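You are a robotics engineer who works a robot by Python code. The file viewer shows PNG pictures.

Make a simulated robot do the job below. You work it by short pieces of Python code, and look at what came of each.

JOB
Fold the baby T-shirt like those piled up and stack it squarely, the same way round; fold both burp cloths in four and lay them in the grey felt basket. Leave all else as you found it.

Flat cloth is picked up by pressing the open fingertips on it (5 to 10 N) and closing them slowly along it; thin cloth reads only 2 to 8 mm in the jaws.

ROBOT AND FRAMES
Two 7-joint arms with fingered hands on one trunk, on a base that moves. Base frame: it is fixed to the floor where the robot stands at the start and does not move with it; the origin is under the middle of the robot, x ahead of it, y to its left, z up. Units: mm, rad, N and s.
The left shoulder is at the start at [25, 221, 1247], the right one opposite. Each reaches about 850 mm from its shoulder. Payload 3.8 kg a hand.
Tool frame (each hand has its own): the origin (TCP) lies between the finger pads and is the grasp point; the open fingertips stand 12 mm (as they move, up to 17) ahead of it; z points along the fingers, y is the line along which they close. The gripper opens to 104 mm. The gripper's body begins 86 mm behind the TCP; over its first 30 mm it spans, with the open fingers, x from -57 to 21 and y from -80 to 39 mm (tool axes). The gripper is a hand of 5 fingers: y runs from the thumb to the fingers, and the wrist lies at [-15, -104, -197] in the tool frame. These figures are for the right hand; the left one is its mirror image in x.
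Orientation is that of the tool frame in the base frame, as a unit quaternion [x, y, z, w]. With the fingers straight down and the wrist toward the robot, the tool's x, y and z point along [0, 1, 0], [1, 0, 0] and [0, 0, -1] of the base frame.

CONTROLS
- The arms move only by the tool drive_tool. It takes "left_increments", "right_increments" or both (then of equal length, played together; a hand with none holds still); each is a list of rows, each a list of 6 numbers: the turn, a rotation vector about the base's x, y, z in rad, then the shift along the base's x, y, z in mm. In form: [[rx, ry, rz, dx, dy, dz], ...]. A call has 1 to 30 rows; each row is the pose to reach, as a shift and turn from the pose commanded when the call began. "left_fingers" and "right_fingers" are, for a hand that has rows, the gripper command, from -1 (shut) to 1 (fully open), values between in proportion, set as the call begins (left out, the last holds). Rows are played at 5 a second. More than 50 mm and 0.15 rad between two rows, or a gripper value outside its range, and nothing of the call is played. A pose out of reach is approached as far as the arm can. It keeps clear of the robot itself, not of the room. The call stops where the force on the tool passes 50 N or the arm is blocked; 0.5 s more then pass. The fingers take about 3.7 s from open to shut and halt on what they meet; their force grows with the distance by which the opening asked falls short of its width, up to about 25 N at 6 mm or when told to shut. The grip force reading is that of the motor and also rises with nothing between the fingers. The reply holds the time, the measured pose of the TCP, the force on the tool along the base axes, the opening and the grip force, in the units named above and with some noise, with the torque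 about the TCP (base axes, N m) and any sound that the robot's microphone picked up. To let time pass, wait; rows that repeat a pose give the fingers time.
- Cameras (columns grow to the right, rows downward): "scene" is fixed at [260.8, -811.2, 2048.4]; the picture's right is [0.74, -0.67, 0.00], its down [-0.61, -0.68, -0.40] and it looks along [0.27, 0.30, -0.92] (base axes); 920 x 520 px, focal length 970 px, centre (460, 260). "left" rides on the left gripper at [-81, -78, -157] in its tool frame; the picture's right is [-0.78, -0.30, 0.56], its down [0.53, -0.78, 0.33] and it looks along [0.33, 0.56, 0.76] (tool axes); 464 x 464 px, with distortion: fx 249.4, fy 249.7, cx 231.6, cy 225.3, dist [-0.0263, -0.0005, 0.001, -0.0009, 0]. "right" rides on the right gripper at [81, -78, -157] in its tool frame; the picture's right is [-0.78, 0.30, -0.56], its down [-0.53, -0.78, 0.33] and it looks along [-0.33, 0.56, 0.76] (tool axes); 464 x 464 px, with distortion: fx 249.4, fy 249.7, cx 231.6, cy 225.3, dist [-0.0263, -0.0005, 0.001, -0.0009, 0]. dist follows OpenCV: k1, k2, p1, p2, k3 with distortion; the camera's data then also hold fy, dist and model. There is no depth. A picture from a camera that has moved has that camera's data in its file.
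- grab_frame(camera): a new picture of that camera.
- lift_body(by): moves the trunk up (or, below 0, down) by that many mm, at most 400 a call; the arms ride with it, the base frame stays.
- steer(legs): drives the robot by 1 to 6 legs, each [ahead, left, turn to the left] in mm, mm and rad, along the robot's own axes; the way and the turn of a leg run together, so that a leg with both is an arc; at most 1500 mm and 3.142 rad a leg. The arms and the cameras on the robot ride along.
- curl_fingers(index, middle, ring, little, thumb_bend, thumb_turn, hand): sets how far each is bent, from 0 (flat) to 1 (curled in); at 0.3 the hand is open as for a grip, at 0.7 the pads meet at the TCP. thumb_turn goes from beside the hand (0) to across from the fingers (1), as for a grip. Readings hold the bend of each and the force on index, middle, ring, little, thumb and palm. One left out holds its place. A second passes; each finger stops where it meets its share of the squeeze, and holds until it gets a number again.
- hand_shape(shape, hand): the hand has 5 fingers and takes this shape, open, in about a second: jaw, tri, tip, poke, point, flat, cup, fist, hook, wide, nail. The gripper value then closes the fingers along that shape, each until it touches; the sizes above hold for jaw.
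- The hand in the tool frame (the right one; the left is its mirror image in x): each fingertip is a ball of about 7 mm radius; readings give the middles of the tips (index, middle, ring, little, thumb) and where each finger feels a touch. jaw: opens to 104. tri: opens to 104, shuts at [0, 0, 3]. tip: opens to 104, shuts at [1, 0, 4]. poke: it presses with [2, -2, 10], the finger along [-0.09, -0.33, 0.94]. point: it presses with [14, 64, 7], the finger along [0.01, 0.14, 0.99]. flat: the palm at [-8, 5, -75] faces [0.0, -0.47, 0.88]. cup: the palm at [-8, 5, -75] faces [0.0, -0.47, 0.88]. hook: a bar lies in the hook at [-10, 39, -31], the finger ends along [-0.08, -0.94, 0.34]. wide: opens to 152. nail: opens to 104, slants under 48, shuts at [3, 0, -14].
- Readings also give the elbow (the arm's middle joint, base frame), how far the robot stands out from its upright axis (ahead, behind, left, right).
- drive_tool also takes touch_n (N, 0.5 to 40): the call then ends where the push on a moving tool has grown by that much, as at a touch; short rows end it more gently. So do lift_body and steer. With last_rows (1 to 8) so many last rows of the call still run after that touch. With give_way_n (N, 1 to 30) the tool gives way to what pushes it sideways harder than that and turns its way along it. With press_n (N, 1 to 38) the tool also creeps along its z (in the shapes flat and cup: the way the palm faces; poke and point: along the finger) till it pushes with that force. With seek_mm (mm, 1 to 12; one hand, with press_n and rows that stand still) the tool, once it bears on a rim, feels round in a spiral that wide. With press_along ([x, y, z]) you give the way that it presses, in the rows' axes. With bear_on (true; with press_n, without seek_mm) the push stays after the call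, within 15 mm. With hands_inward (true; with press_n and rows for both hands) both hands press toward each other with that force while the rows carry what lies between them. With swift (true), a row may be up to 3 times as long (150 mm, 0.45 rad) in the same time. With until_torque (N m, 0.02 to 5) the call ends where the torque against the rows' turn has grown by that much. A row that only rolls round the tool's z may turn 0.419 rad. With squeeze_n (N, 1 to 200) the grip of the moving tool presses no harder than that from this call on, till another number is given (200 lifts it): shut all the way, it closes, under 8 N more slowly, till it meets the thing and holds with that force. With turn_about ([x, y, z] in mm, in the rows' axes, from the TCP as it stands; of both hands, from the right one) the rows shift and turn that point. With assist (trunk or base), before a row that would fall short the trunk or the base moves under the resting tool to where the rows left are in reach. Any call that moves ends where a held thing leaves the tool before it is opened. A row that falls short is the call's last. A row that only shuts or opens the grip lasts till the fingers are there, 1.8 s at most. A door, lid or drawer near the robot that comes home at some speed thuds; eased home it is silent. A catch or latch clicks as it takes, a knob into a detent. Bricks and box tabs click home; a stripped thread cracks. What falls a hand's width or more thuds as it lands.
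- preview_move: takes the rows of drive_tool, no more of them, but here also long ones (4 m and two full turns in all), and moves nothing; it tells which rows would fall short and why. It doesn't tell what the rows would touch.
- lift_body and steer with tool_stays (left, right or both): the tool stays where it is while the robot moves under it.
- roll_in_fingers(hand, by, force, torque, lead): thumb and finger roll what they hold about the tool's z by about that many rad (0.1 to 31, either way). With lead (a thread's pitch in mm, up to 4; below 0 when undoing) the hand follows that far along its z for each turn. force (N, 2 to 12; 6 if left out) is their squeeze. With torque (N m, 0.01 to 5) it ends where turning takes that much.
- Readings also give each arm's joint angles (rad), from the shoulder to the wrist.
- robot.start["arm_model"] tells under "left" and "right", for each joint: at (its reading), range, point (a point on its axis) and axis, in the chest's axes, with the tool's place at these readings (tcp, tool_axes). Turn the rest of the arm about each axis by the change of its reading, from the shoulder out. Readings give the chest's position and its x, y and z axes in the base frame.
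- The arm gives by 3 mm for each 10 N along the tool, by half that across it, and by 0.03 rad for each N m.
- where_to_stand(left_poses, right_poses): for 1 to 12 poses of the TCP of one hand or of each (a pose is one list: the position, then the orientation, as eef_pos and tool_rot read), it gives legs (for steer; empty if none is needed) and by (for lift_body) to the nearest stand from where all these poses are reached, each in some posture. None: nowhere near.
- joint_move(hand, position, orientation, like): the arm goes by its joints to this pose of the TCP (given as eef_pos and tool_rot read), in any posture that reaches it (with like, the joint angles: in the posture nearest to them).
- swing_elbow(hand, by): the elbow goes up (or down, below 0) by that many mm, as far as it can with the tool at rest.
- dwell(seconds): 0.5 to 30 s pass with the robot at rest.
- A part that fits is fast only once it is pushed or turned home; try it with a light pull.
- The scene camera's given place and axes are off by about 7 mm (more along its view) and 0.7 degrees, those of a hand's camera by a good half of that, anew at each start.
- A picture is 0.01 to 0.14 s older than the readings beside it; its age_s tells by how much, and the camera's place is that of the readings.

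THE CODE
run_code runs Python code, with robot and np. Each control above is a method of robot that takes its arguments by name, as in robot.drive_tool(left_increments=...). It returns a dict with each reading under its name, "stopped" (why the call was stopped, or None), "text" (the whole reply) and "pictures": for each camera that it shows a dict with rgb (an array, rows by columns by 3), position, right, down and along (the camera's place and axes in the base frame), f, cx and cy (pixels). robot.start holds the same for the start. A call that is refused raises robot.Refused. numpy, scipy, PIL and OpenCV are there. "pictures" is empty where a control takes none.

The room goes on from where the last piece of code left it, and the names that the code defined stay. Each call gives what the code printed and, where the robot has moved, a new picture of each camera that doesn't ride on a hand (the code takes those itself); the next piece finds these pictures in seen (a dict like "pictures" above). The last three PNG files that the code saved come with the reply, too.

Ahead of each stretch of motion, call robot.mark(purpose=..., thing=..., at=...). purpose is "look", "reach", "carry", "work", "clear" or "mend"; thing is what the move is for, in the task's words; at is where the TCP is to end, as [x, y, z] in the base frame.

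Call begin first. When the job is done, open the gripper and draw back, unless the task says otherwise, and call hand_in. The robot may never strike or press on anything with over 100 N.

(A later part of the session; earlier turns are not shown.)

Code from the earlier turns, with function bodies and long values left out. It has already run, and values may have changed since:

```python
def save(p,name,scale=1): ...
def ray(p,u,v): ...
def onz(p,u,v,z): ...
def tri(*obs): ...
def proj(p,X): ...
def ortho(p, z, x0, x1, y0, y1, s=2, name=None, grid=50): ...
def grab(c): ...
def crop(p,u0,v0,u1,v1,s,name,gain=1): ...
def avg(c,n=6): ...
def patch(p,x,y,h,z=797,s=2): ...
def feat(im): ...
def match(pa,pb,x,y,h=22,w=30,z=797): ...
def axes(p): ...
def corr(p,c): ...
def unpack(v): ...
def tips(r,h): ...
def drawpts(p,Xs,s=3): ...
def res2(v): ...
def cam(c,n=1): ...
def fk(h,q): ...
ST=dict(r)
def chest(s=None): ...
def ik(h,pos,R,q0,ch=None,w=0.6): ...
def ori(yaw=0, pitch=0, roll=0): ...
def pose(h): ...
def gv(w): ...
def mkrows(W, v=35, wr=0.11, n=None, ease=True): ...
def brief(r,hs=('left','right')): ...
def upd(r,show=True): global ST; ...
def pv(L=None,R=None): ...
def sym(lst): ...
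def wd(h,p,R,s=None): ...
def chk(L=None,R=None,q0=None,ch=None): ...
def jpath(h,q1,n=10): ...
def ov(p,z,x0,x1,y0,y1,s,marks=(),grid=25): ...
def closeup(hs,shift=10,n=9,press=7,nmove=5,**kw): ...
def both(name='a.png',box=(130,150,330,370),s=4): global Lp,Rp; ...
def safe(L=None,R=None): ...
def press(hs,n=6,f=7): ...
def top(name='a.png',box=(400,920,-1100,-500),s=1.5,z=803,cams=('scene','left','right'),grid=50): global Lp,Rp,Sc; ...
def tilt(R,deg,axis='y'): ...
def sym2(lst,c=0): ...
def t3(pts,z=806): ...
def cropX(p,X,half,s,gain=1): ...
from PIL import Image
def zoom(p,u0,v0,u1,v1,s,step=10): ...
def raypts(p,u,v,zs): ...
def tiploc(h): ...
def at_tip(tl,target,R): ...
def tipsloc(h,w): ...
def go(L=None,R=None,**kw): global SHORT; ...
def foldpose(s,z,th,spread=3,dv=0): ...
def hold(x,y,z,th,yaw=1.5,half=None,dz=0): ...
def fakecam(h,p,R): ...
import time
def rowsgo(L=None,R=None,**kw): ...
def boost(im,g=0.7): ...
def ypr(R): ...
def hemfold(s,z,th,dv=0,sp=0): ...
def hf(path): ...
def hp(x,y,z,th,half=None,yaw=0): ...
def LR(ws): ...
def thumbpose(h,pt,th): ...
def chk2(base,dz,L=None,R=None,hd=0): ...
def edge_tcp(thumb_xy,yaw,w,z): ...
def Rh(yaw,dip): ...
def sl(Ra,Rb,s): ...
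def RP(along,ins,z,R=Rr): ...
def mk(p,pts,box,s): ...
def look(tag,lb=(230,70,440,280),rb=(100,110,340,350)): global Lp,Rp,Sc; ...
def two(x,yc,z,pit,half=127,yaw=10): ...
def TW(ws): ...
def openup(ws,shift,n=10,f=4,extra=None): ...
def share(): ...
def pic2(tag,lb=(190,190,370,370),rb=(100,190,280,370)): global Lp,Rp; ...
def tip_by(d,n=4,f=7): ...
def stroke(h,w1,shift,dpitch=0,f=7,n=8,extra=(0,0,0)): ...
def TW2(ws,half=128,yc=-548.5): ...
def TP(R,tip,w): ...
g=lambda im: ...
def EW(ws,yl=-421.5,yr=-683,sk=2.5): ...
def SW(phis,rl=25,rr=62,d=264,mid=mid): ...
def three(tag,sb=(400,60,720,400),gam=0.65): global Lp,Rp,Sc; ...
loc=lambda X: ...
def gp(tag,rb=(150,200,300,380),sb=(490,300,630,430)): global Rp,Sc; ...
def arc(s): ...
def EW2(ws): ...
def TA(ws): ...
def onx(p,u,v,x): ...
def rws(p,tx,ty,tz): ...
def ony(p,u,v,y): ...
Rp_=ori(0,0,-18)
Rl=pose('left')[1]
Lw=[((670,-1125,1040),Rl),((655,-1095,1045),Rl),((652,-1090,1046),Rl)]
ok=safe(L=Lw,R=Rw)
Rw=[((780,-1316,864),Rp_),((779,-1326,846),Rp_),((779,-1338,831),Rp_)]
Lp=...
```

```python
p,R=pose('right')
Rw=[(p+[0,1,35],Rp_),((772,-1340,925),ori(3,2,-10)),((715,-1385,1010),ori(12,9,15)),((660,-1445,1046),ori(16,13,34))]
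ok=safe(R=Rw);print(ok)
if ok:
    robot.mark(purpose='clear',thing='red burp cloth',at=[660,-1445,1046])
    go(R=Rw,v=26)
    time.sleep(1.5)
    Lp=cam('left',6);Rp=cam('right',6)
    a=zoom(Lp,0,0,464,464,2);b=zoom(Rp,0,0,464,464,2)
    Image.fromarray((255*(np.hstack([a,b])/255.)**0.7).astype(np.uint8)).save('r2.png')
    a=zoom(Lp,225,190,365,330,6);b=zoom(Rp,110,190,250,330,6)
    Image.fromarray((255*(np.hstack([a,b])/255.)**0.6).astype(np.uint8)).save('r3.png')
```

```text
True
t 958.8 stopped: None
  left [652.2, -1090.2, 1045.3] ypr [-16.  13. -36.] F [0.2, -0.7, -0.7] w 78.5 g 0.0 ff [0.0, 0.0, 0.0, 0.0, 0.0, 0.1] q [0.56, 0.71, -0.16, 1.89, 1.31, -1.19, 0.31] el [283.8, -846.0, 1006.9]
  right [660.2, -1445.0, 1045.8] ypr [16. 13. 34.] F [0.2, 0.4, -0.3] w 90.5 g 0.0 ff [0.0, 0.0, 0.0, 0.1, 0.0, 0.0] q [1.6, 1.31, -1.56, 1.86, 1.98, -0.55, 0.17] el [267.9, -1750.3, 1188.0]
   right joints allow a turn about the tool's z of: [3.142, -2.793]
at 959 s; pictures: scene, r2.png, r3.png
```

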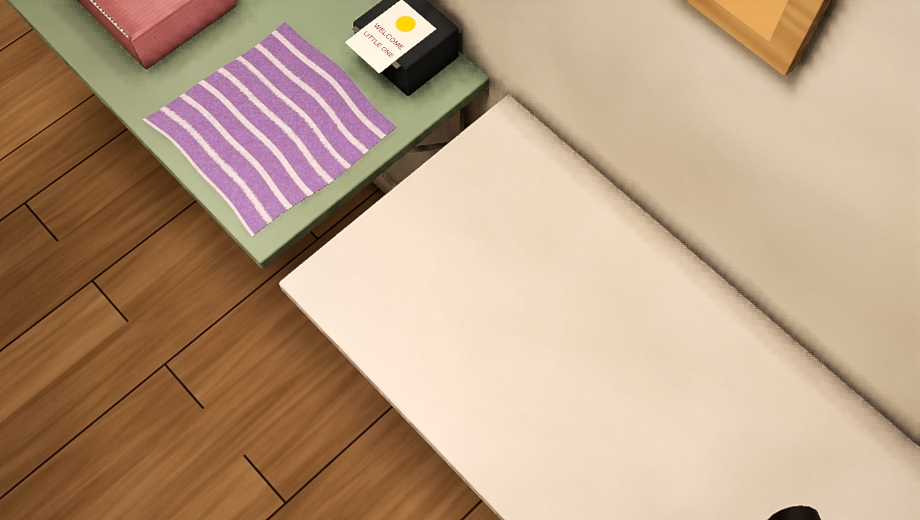

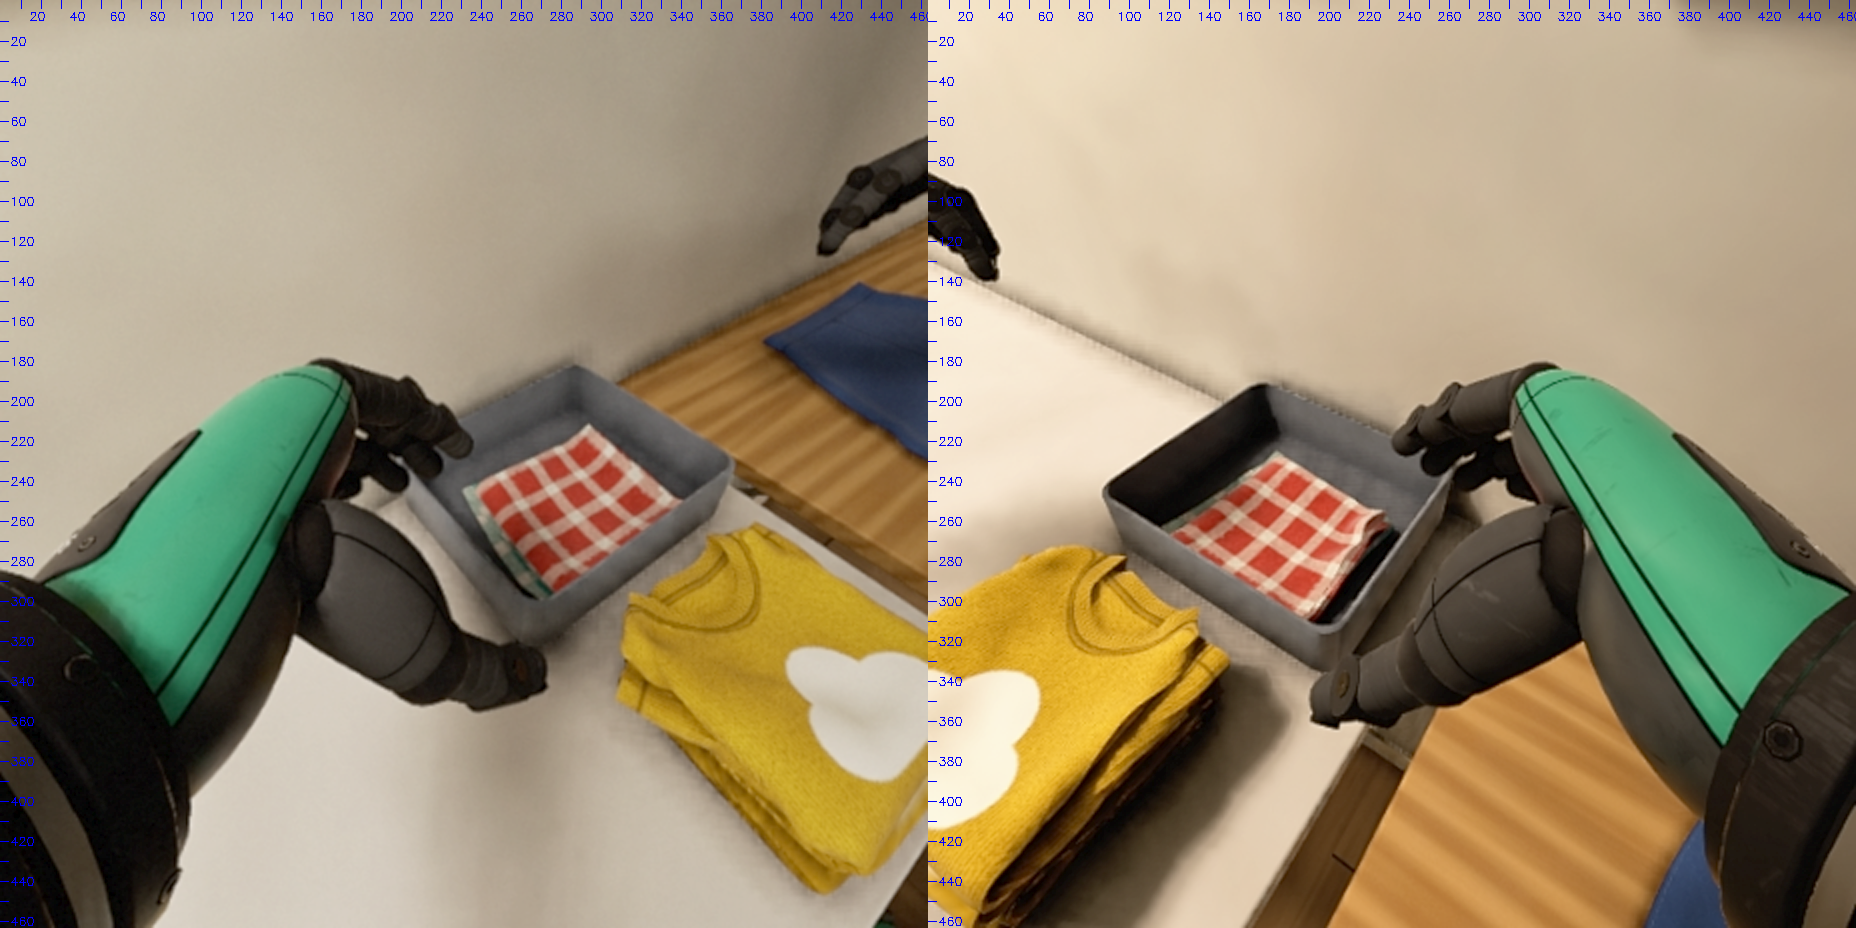

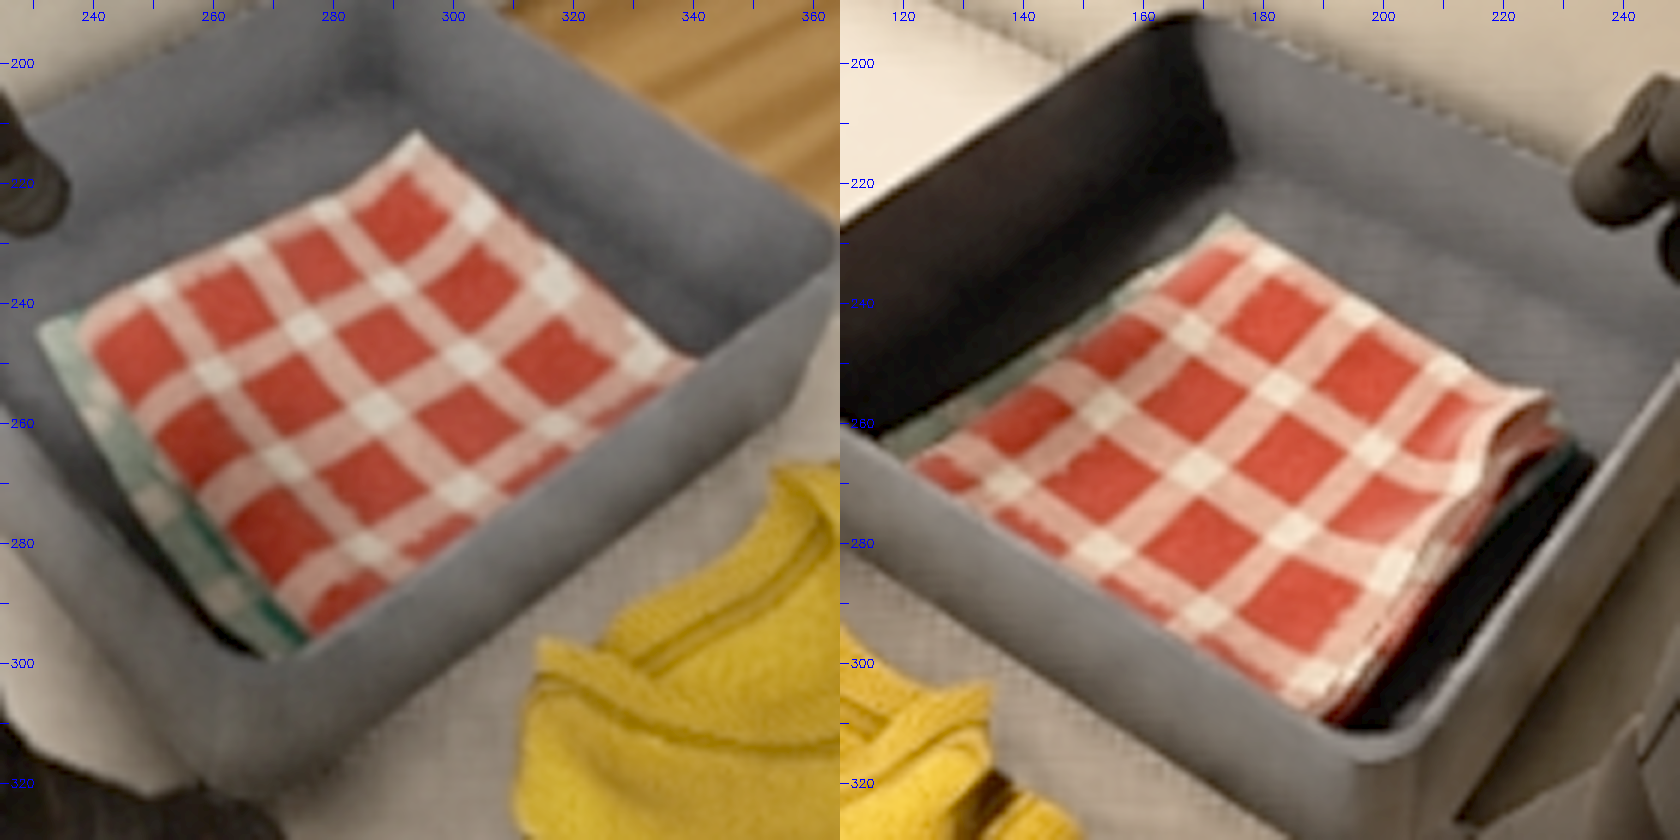

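```python
print('corner',tri((Lp,294,211.5),(Rp,226,255)))
print('rim FL',tri((Lp,268,301),(Rp,88,246)),'rim FR',tri((Lp,366,231),(Rp,199,315)))
top('r4.png',box=(430,700,-1420,-1110),s=2.8,z=885,cams=('left','right'))
a=zoom(Lp,290,250,464,460,5);b=zoom(Rp,0,254,174,464,5)
Image.fromarray((255*(np.hstack([a,b])/255.)**0.65).astype(np.uint8)).save('r5.png')
S0=robot.start['pictures']['scene']['rgb'];S1=robot.grab_frame(camera='scene')['pictures']['scene']['rgb']
Image.fromarray(np.vstack([S0,S1])).save('r6.png')
```

```text
corner (array([  836.8, -1349.6,   844.6]), [4.8, 4.8])
rim FL (array([  691.1, -1160.7,   870.7]), [3.7, 3.7]) rim FR (array([  699. , -1391. ,   871.9]), [3.4, 3.4])
at 959 s; pictures: r4.png, r5.png, r6.png
```

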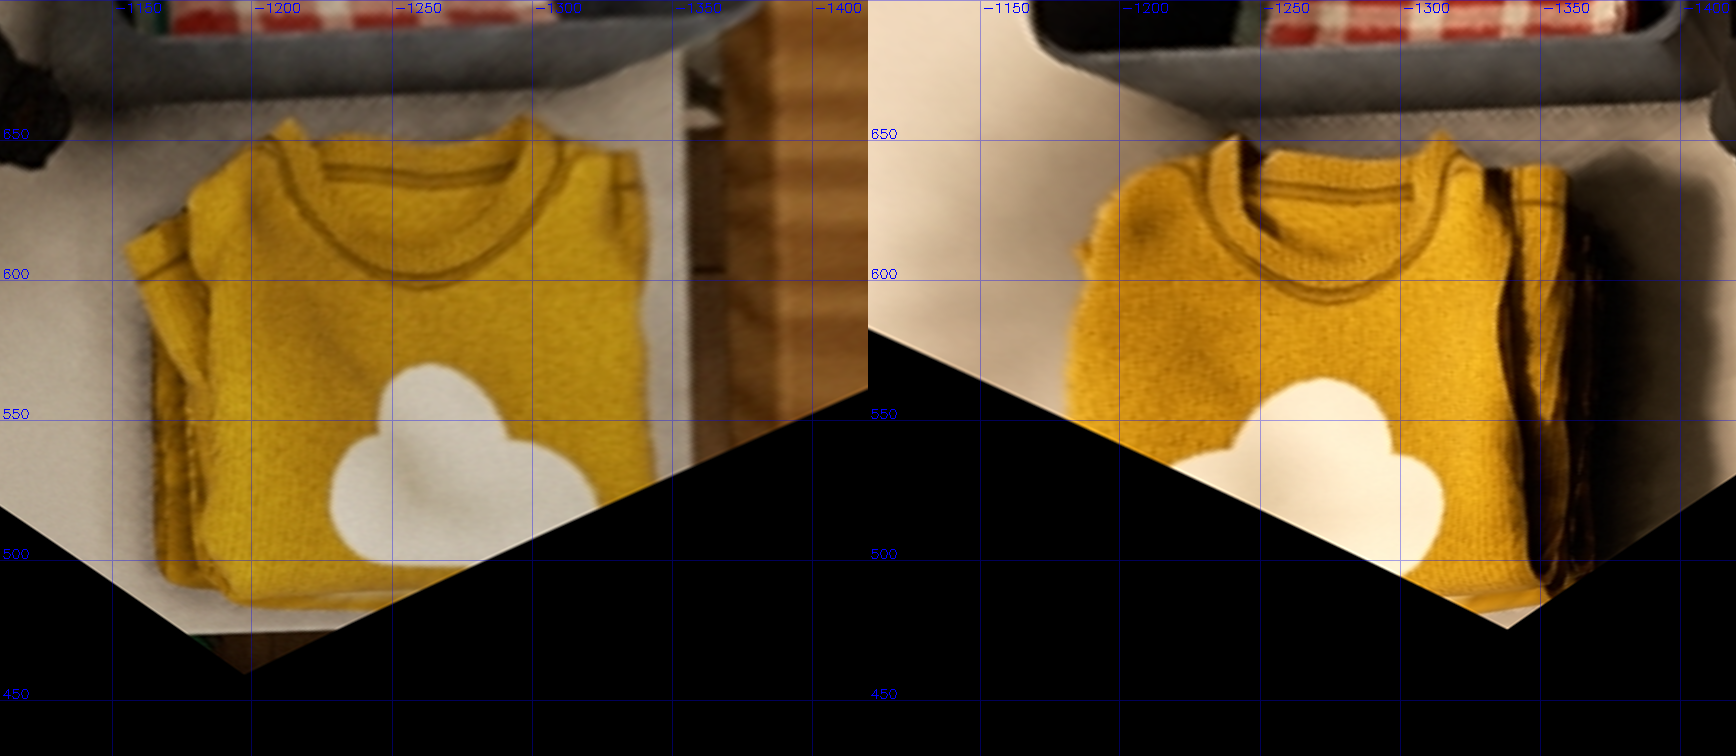

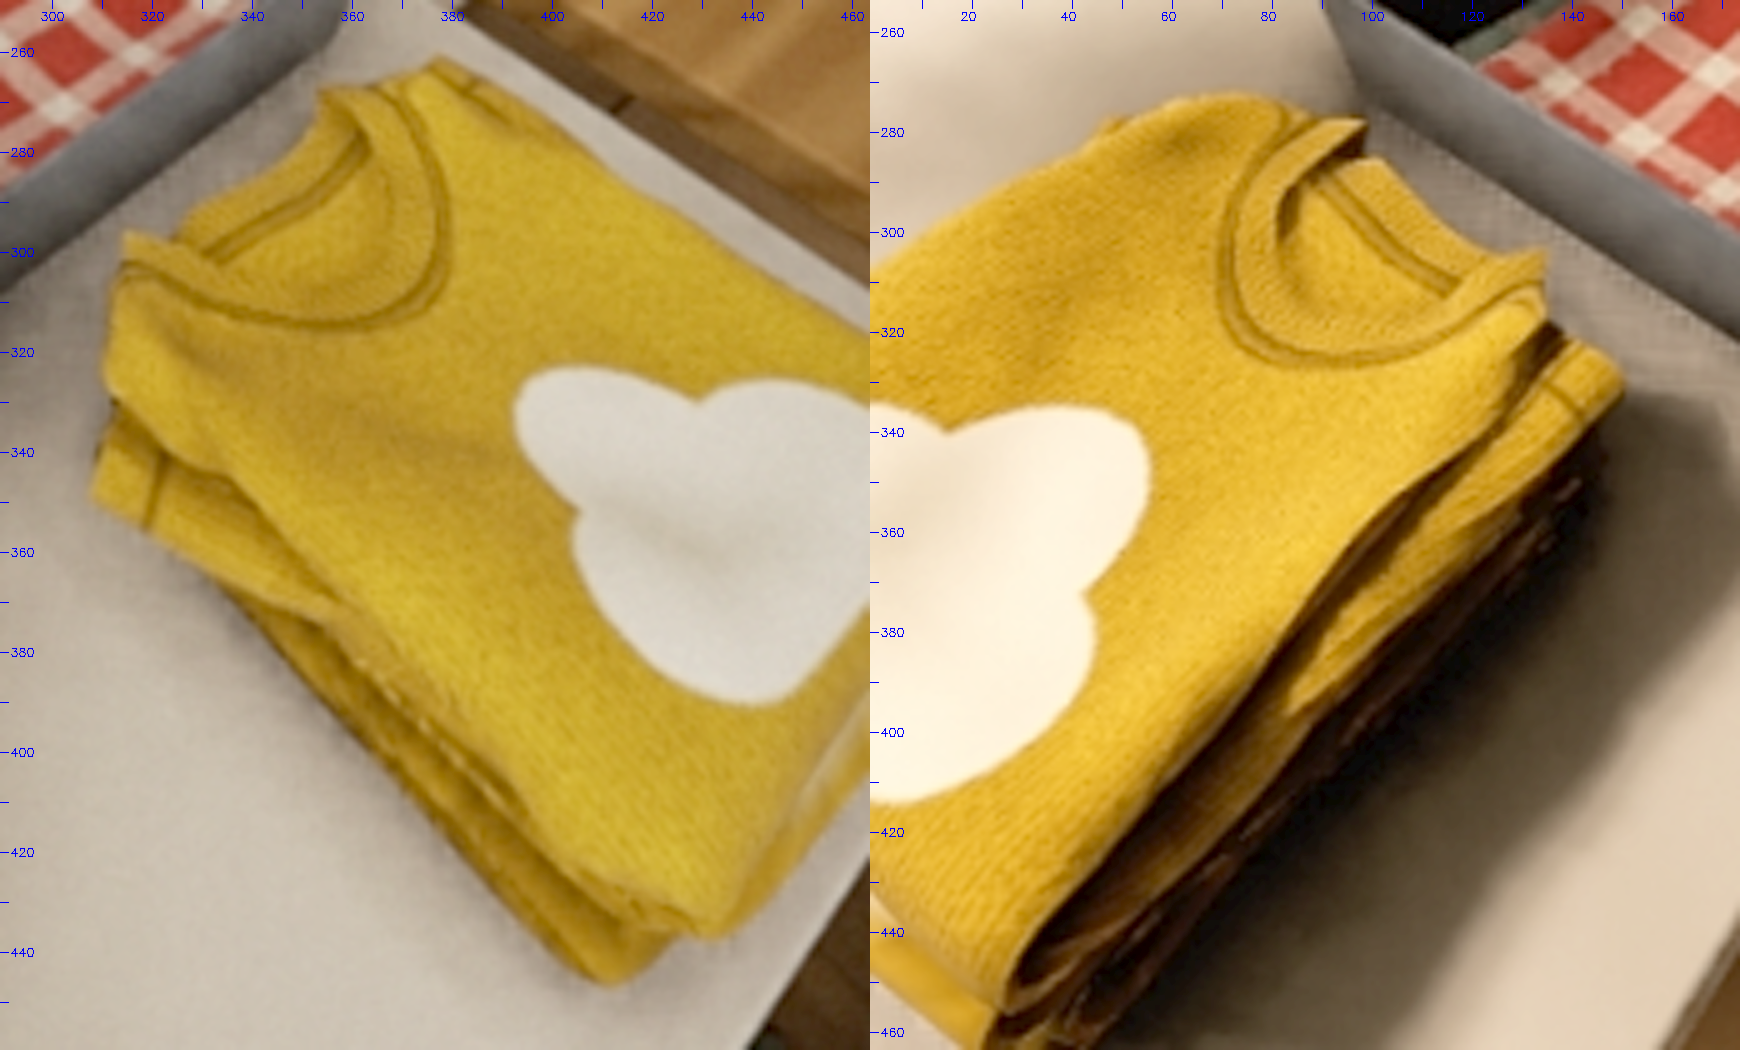

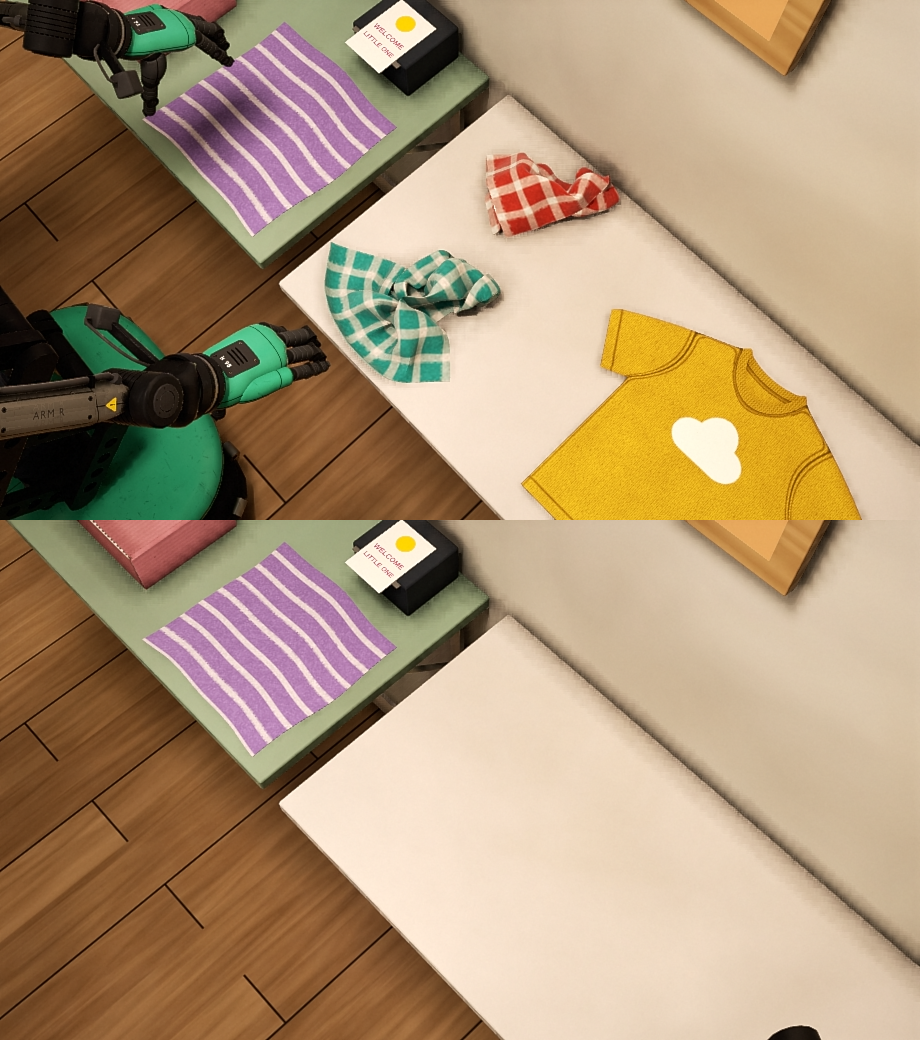

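Request:
hand_in()

```text
Handed in.
```

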